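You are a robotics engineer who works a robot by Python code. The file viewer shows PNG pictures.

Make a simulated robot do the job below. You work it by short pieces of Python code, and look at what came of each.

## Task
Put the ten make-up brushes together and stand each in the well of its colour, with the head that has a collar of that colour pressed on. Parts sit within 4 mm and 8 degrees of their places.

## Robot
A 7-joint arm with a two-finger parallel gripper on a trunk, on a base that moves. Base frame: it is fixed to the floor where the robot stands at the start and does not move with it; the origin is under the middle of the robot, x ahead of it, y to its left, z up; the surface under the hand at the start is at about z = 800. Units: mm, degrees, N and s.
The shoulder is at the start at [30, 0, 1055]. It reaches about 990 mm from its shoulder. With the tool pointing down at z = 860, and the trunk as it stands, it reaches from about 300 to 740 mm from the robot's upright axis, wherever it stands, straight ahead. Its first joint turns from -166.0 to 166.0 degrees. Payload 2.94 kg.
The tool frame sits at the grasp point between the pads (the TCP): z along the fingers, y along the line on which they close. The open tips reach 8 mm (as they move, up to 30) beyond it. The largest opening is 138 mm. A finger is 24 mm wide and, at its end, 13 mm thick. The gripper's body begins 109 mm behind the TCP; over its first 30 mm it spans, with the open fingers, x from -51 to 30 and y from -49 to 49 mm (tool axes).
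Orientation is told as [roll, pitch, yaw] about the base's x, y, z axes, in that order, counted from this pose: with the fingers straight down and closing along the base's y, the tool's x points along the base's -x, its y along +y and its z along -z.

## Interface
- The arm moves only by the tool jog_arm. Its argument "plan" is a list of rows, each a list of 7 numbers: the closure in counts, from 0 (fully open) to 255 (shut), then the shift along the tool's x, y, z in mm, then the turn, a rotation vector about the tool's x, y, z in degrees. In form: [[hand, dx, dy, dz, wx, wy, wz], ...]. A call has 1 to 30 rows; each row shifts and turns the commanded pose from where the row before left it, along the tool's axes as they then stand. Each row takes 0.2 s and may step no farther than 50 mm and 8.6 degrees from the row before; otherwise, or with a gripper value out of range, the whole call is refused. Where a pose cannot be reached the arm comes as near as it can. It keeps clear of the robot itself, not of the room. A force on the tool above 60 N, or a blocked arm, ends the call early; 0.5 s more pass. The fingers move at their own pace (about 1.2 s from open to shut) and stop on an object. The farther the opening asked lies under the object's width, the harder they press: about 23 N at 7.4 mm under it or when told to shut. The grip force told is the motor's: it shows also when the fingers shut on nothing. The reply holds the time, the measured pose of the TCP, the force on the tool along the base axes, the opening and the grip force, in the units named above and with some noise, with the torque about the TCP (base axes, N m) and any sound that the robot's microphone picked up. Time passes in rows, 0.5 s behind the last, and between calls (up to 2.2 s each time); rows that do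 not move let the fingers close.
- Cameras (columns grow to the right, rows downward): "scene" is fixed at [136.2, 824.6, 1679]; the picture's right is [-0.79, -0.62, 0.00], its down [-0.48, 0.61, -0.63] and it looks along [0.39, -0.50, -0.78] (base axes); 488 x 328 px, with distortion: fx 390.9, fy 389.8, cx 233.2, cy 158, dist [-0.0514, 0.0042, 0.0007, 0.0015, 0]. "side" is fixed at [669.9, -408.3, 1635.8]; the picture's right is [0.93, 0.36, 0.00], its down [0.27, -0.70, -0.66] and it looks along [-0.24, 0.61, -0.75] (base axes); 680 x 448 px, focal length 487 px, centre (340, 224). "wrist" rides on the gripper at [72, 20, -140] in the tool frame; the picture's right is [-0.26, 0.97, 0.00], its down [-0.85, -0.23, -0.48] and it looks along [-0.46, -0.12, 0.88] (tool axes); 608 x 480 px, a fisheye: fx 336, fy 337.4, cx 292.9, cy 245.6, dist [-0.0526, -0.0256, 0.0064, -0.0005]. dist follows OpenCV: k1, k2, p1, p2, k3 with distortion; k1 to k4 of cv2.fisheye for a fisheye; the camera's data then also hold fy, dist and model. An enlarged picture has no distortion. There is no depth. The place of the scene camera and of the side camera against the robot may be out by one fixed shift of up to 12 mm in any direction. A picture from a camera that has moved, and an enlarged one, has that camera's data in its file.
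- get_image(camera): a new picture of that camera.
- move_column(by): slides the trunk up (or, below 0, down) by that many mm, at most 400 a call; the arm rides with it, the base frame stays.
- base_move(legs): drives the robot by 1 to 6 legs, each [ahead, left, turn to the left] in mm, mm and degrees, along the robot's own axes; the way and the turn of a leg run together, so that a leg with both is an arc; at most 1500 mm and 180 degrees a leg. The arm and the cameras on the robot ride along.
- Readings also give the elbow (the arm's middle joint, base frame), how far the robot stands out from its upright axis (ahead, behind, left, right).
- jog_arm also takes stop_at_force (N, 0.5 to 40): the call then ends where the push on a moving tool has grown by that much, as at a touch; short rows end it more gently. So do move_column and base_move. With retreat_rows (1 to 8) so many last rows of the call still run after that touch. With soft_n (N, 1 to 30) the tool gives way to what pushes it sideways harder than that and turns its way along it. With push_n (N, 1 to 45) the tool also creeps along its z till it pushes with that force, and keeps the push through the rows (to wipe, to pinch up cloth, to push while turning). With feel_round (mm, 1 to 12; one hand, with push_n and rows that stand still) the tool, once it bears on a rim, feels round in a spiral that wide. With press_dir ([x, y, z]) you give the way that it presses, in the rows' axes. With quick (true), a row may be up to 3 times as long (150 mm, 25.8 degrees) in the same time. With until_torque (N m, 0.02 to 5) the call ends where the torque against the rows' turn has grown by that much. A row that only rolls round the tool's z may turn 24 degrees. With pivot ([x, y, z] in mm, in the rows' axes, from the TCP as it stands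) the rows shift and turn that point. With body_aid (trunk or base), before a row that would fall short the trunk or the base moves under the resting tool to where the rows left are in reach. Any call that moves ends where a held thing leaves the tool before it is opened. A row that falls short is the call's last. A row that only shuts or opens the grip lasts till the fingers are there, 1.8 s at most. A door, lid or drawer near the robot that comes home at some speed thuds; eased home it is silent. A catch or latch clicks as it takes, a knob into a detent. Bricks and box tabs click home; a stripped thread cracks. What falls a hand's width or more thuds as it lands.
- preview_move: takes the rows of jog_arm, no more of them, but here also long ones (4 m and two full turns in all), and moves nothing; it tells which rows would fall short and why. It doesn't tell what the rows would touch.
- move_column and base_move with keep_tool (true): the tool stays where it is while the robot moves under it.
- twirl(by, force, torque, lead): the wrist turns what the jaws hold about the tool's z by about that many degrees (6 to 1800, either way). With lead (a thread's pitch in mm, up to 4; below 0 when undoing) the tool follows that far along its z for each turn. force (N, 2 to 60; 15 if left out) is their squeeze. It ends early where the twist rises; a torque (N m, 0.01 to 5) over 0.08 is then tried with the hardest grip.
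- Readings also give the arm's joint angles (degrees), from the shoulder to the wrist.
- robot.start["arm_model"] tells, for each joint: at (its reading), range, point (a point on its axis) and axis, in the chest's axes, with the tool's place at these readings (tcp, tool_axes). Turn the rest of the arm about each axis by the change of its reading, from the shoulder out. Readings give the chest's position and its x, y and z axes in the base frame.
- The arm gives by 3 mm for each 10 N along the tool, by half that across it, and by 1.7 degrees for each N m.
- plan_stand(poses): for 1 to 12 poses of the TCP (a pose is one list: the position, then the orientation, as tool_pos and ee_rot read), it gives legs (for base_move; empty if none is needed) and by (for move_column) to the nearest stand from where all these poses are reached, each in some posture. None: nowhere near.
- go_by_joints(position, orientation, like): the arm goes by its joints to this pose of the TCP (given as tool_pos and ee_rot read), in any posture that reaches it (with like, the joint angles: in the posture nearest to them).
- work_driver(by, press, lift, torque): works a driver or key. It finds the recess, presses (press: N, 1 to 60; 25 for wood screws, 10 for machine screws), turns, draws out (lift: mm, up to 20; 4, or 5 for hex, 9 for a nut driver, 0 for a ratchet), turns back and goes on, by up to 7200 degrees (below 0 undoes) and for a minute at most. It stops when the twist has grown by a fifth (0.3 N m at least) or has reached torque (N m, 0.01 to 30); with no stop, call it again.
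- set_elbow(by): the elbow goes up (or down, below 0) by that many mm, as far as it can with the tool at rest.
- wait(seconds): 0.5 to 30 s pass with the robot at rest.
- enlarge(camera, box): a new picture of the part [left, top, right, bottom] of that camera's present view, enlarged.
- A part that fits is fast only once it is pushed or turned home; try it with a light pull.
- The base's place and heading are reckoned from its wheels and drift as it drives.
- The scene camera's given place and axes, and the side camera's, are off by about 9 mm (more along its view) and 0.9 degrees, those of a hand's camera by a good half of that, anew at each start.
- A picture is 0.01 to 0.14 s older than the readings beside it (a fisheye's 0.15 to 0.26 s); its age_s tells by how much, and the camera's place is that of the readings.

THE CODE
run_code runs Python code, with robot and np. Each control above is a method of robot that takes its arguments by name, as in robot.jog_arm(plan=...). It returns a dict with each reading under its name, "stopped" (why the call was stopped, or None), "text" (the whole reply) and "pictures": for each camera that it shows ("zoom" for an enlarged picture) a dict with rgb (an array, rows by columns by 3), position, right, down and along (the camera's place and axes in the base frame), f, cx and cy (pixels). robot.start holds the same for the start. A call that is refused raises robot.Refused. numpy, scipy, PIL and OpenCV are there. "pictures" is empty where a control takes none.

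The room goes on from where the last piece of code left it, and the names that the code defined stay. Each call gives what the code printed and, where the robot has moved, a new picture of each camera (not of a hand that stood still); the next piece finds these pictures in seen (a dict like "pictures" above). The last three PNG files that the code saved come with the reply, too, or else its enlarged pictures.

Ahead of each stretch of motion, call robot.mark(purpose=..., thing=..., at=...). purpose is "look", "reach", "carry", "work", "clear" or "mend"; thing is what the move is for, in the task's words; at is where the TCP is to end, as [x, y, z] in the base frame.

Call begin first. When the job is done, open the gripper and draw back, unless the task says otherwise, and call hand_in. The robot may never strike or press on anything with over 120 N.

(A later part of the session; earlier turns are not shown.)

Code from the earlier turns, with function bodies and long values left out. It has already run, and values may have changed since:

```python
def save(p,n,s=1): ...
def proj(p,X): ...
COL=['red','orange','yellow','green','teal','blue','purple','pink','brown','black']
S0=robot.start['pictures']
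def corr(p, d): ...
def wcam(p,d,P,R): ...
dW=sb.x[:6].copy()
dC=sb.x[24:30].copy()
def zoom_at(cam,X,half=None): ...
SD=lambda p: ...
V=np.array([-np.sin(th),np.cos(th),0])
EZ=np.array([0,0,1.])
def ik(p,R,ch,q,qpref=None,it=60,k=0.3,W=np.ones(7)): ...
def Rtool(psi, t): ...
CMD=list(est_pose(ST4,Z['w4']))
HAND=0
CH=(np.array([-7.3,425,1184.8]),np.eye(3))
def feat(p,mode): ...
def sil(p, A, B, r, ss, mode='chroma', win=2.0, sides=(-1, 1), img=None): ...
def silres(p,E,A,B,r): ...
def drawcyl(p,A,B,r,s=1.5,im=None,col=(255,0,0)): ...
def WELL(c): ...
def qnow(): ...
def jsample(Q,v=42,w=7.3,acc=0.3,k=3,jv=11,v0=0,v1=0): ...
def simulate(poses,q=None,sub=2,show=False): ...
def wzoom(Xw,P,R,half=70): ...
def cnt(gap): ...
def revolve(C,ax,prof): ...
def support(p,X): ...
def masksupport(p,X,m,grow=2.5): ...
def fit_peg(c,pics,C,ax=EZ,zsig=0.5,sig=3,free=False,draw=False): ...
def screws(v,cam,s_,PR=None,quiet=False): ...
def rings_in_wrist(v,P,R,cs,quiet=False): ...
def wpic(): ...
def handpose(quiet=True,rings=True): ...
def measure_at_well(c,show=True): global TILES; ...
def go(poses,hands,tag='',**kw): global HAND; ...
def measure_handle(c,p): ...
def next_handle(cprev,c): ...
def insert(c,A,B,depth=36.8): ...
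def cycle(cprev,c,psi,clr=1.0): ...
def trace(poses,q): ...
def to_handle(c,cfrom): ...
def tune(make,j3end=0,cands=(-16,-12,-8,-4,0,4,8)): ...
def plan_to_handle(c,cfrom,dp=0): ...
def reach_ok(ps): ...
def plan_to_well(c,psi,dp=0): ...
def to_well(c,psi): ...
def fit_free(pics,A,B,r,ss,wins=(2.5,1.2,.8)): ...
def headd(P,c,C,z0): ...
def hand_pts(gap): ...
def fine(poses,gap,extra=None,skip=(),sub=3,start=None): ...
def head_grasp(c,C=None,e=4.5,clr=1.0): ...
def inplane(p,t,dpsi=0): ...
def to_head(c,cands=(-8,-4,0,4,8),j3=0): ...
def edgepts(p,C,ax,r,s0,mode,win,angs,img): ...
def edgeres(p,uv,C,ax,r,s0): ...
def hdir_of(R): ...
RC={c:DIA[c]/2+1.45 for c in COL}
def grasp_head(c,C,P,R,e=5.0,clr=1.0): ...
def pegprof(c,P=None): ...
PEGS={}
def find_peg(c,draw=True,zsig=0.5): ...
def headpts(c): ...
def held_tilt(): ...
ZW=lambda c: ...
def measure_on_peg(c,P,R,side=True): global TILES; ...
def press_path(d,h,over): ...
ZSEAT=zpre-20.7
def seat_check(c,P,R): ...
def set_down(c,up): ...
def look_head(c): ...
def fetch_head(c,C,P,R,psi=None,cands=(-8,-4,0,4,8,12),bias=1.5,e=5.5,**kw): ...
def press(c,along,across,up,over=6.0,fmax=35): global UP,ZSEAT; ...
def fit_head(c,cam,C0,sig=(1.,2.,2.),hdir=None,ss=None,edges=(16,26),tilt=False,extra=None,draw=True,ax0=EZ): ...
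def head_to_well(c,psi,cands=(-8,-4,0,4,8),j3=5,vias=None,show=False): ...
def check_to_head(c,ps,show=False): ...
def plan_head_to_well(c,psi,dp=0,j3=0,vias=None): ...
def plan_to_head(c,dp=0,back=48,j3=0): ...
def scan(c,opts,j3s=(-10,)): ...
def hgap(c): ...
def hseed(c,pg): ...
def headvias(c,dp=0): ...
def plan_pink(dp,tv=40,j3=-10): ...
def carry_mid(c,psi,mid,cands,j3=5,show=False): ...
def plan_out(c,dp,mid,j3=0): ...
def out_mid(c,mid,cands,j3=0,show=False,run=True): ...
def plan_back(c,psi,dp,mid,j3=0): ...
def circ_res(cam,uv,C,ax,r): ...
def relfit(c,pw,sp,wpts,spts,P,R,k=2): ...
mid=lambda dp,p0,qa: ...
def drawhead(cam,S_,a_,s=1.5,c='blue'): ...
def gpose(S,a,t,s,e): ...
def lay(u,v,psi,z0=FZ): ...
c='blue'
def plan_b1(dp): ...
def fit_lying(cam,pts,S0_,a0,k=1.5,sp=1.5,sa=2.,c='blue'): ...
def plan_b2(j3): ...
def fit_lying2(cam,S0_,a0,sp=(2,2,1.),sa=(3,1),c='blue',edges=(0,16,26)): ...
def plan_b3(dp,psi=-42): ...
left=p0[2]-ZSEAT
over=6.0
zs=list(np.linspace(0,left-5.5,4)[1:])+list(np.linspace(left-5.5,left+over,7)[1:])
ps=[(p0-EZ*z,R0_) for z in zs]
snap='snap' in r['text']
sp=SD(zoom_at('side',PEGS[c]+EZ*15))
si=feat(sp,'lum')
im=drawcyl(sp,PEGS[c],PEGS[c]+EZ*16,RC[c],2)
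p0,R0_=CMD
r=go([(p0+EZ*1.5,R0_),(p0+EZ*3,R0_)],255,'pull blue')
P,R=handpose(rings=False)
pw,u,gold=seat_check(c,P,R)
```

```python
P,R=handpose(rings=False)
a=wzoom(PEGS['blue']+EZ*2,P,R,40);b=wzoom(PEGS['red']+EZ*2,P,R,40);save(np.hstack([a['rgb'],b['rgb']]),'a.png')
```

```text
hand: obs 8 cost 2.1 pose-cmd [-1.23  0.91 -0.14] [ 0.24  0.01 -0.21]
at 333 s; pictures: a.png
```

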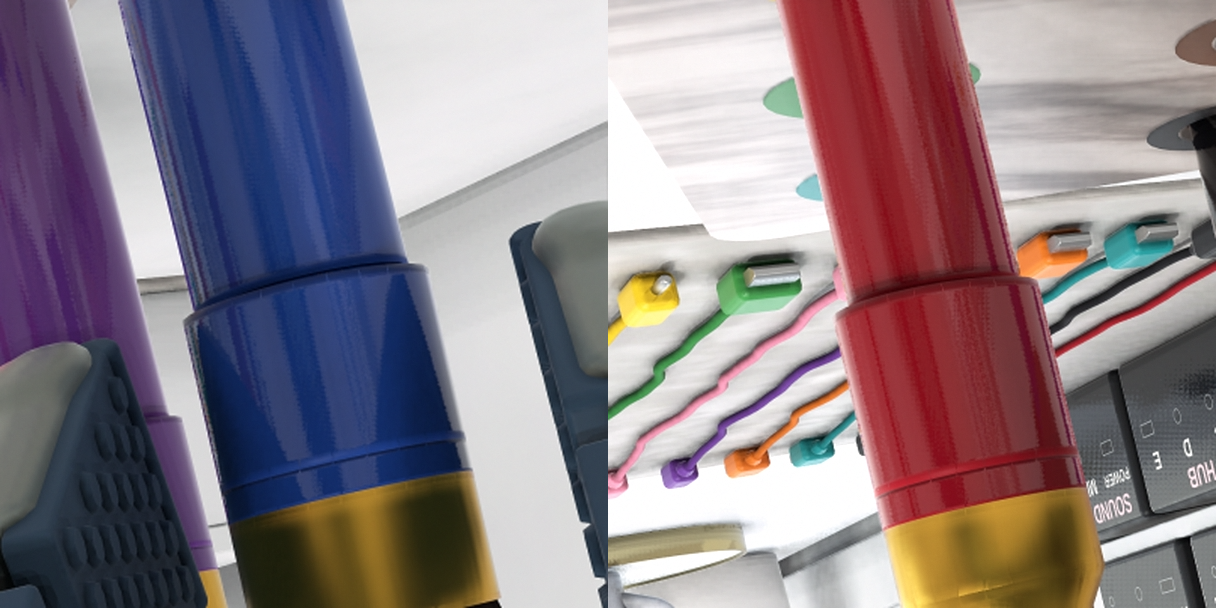

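```python
p0,R0_=CMD;h0=hdir_of(R0_);qa=qnow()
Q=[qa,ik(p0-h0*30+EZ*10,R0_,CH,qa)[0],ik(p0-h0*55+EZ*55,Rtool(-42,31),CH,qa)[0],ik(p0-h0*55+EZ*125,Rtool(-42,42),CH,qa)[0]]
ps,_=jsample(Q,v=35,w=6,jv=10);o=simulate(ps,show=True);d1=fine(ps[:3],30.5);d2=fine(ps[3:],80,start=ps[2])
if o[0]>40 and o[1]<.5 and min(d1.values())>3.5 and min(d2.values())>8 and reach_ok(ps):
    robot.mark(purpose='clear',thing='blue brush',at=ps[-1][0].round().tolist())
    r=go(ps,[HAND]*3+[cnt(80)]*(len(ps)-3),'draw back')
    a=zoom_at('side',WELL('orange')/2+WELL('purple')/2+EZ*55+V*20);b=zoom_at('side',WELL('green')/2+WELL('brown')/2+EZ*55-V*15)
    save(np.vstack([a['rgb'],b['rgb']]),'a.png',1.4)
    mid_=(WELL('yellow')+WELL('pink'))/2+EZ*50;u_,v_=proj(corr(S0['scene'],dC),mid_)[0]
    z=robot.enlarge(camera='scene',box=[int(u_-90),int(max(0,v_-62)),int(u_+90),int(v_+62)])['pictures']['zoom'];save(z,'b.png',2.5)
    P,R=handpose(rings=False);save(wzoom(mid_,P,R,110),'c.png',1.8)
```

```text
[493.  81. 938.] [ 33.  44.   4. 137.   6. -63.  -3.]
    [485.  89. 944.] [ 33.  42.   4. 140.   6. -63.  -3.]
    [474.  97. 961.] [ 33.  37.   4. 143.   7. -59.  -4.]
    [467. 100. 985.] [ 33.  30.   4. 144.   9. -51.  -5.]
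    [ 462.  102. 1007.] [ 33.  23.   4. 144.  11. -42.  -5.]
    [ 458.  106. 1027.] [ 32.  17.   4. 144.  13. -33.  -7.]
    [ 457.  110. 1045.] [ 32.  13.   4. 143.  13. -26.  -8.]
    [ 456.  113. 1056.] [ 32.  10.   3. 143.  14. -22.  -9.]
    [ 456.  115. 1061.] [ 32.   9.   3. 143.  14. -20.  -9.]
  sim {'spray': 82, 'water': 129, 'wall': 392, 'shelf': 291} err 0.0 end [ 32.   9.   3. 143.  14. -20.  -9.] j3 3.0 4.0
  fine {'w_blue': 4.1, 'w_red': 13.5}
  fine {'w_red': -2.4}
at 333 s; pictures: none, as the robot has not moved
```

```python
d1=fine(ps[:6],30.5);d2=fine(ps[6:],80,start=ps[5])
if min(d1.values())>3.5 and min(d2.values())>15 and reach_ok(ps):
    robot.mark(purpose='clear',thing='blue brush',at=ps[-1][0].round().tolist())
    r=go(ps,[HAND]*7+[cnt(80)]*(len(ps)-7),'draw back')
    a=zoom_at('side',WELL('orange')/2+WELL('purple')/2+EZ*55+V*20);b=zoom_at('side',WELL('green')/2+WELL('brown')/2+EZ*55-V*15)
    save(np.vstack([a['rgb'],b['rgb']]),'a.png',1.4)
    mid_=(WELL('yellow')+WELL('pink'))/2+EZ*50;u_,v_=proj(corr(S0['scene'],dC),mid_)[0]
    z=robot.enlarge(camera='scene',box=[int(u_-90),int(max(0,v_-62)),int(u_+90),int(v_+62)])['pictures']['zoom'];save(z,'b.png',2.5)
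    P,R=handpose(rings=False);save(wzoom(mid_,P,R,110),'c.png',1.8)
```

```text
fine {'w_blue': 4.1, 'w_red': 13.5}
  fine {}
draw back | t 335.4 stop None uvz [ 454.41  114.47 1061.8 ] rot [-0.1, -48.0, -34.9] F [0.2, 0.0, 0.9] gap 78.9 grip 0.1 q [31.4, 8.6, 2.4, 142.9, 13.6, -19.8, -9.2]
   meas-cmd uvz [-1.52 -0.09  0.34] rot [-0.05  0.04 -0.07] M [-0.02, 0.0, 0.01]
  hand: obs 8 cost 1.2 pose-cmd [-2.1   0.28  0.75] [-0.02  0.08 -0.03]
at 335 s; pictures: scene, wrist, side, a.png, b.png, c.png
```

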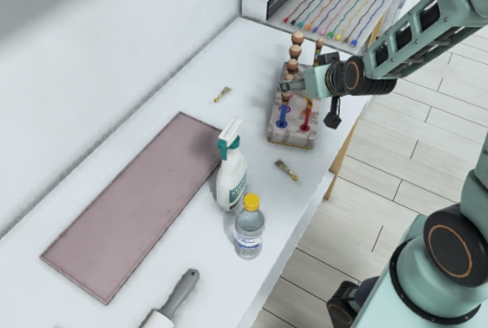

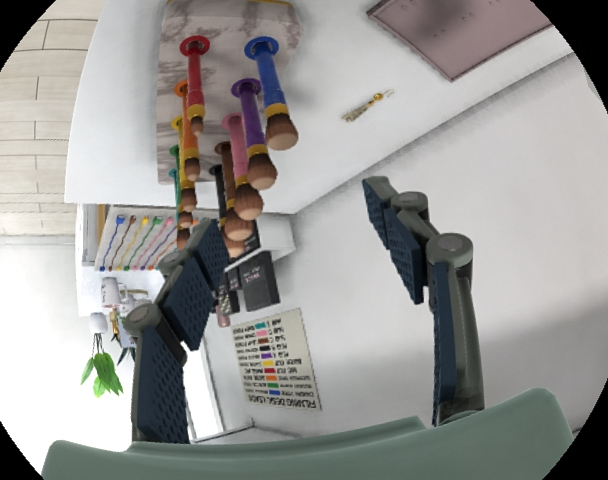

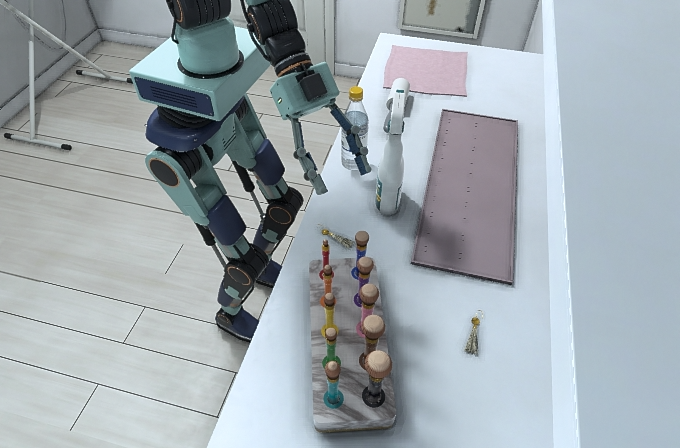

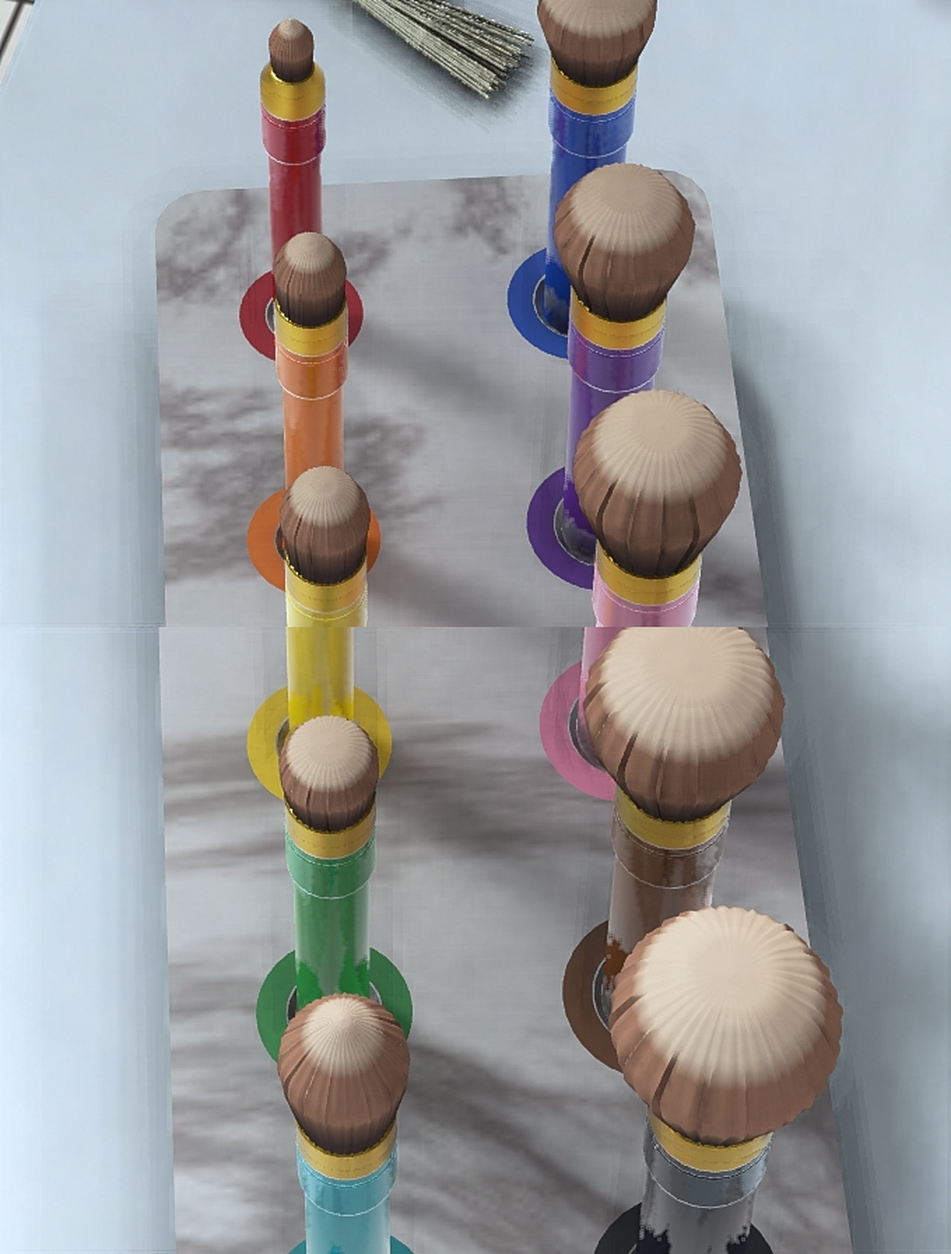

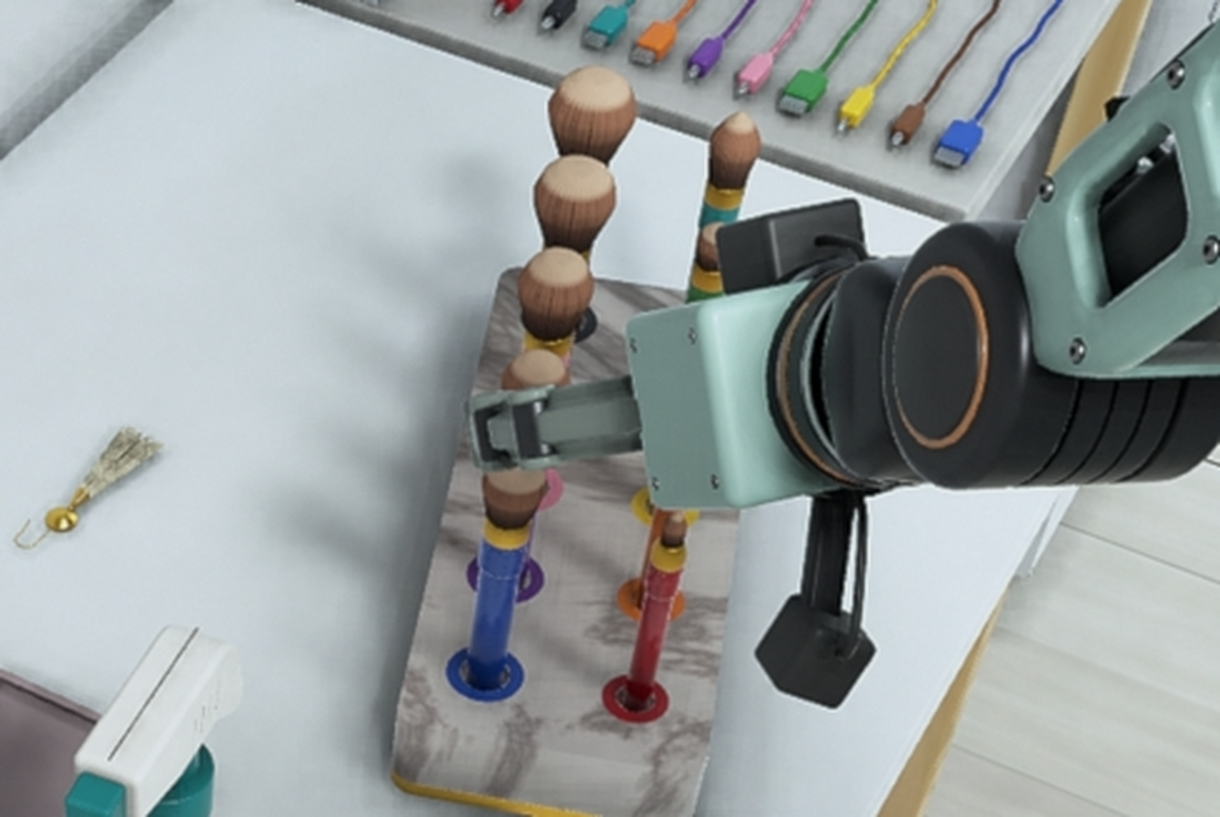

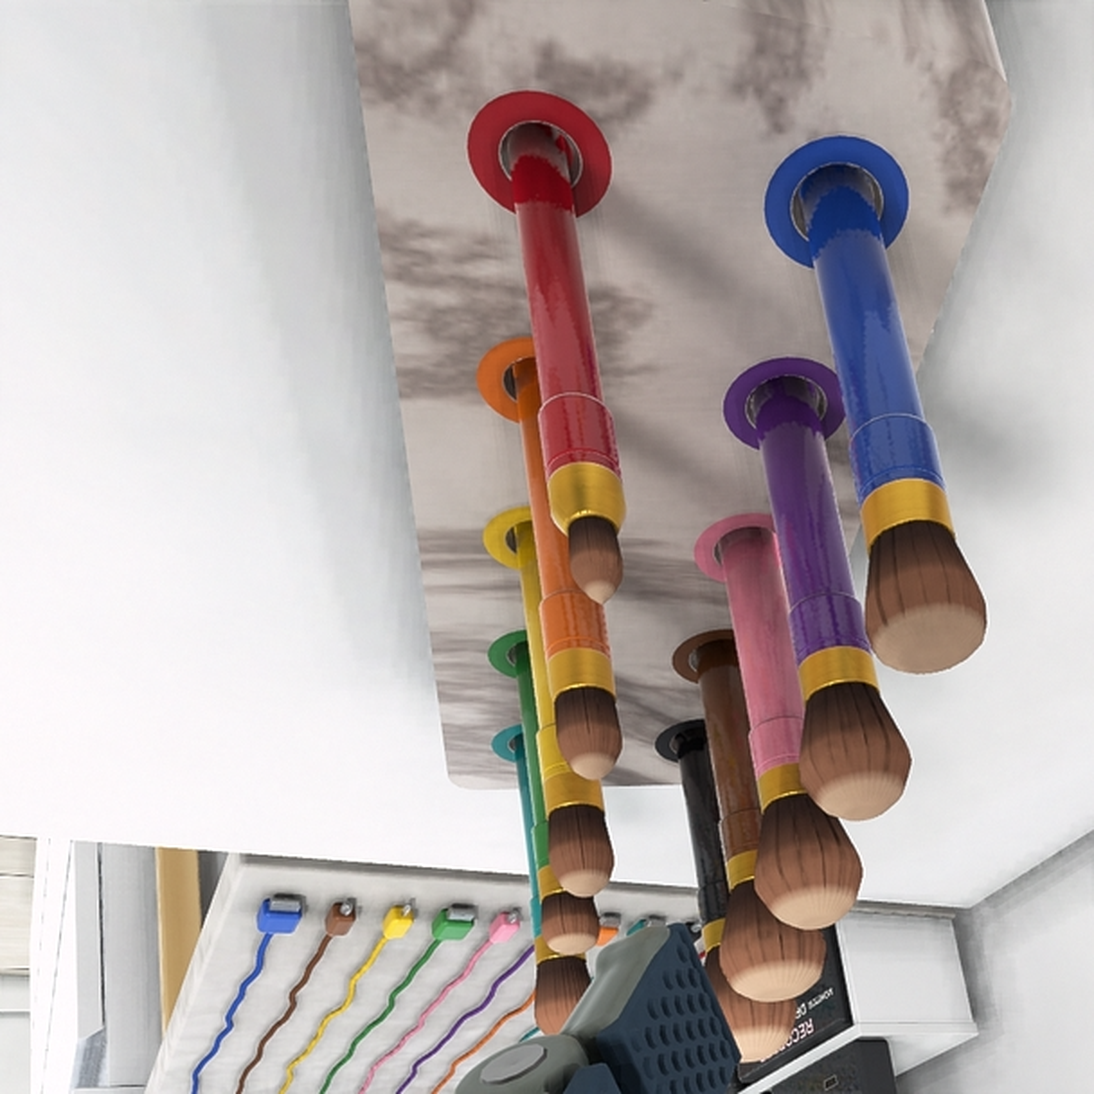

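```python
for k in COL:
    sp=SD(zoom_at('side',PEGS[k]+EZ*5));si=feat(sp,'lum');A=WELL(k)*[1,1,0]+EZ*PEGS[k][2]
    E=sil(sp,A,A+EZ*26,RC[k],np.arange(2,20,1.),win=3,img=feat(sp,'chroma'));rr=silres(sp,E,A,A+EZ*26,0);lat=(np.median(rr[E[:,2]>0])-np.median(rr[E[:,2]<0]))/2
    e=edgepts(sp,A,EZ,RC[k],0,'lum',4,(-15,0,15),si)
    print(k,'collar rim vs seat %.1f mm, sideways %.1f mm, lean %.1f deg'%(np.median(edgeres(sp,e,A,EZ,RC[k],0)),lat,np.degrees(lat/100)))
n1=robot.get_image(camera='side')['pictures']['side']['rgb'];n2=robot.get_image(camera='scene')['pictures']['scene']['rgb']
save(np.hstack([S0['side']['rgb'],n1]),'a.png');save(np.hstack([S0['scene']['rgb'],n2]),'b.png',1.4)
```

```text
red collar rim vs seat -0.1 mm, sideways 0.7 mm, lean 0.4 deg
orange collar rim vs seat 0.2 mm, sideways -0.5 mm, lean -0.3 deg
yellow collar rim vs seat 0.2 mm, sideways -0.4 mm, lean -0.2 deg
green collar rim vs seat 0.3 mm, sideways 0.3 mm, lean 0.2 deg
teal collar rim vs seat -1.0 mm, sideways 0.4 mm, lean 0.2 deg
blue collar rim vs seat 0.1 mm, sideways -0.5 mm, lean -0.3 deg
purple collar rim vs seat -2.0 mm, sideways 0.9 mm, lean 0.5 deg
pink collar rim vs seat 0.3 mm, sideways 0.9 mm, lean 0.5 deg
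brown collar rim vs seat 1.4 mm, sideways 0.3 mm, lean 0.2 deg
black collar rim vs seat -1.4 mm, sideways -0.1 mm, lean -0.1 deg
at 335 s; pictures: a.png, b.png
```

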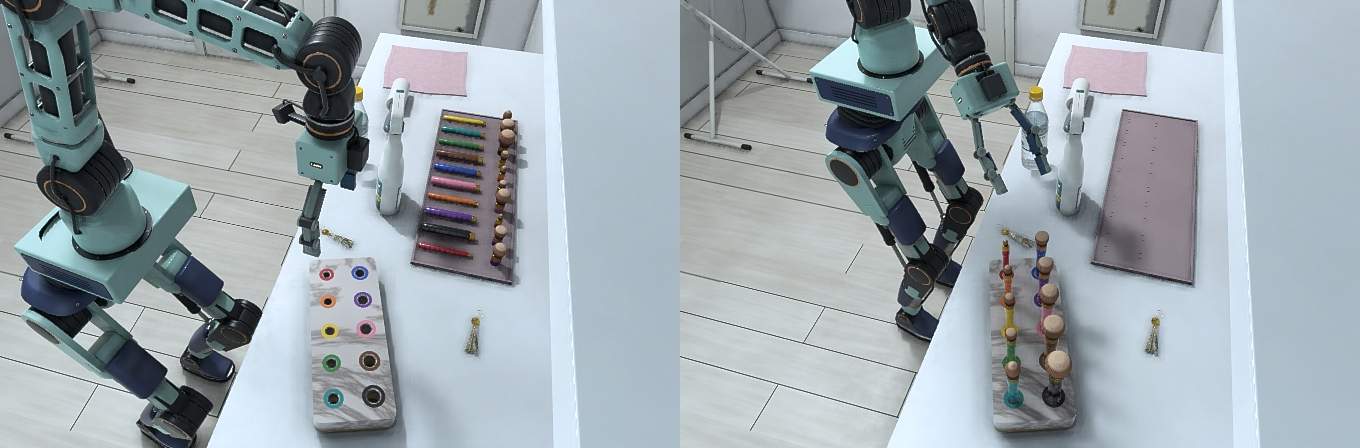

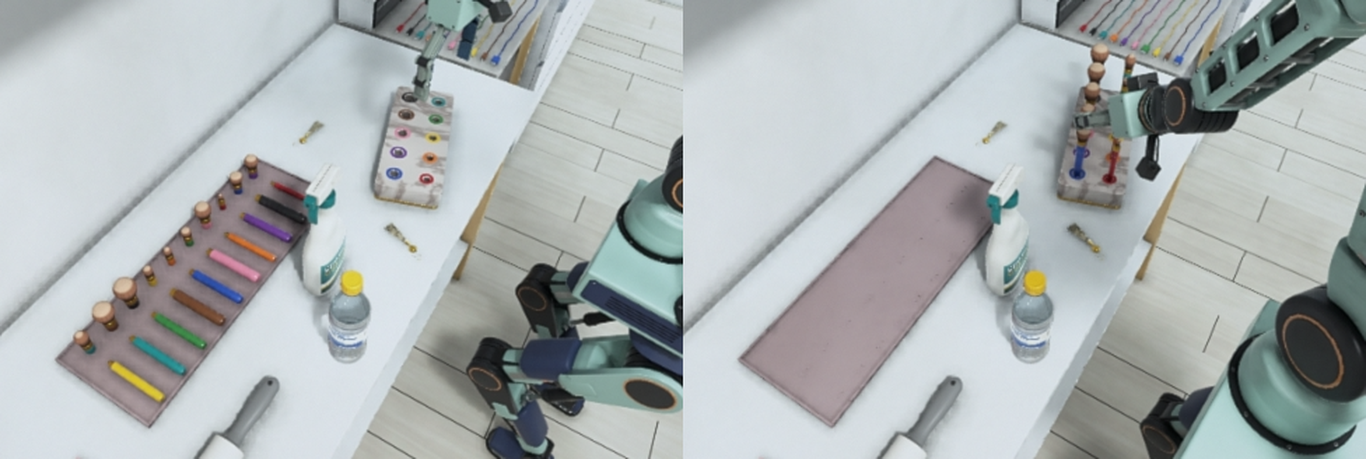

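Request:
hand_in()

```text
Handed in.
```

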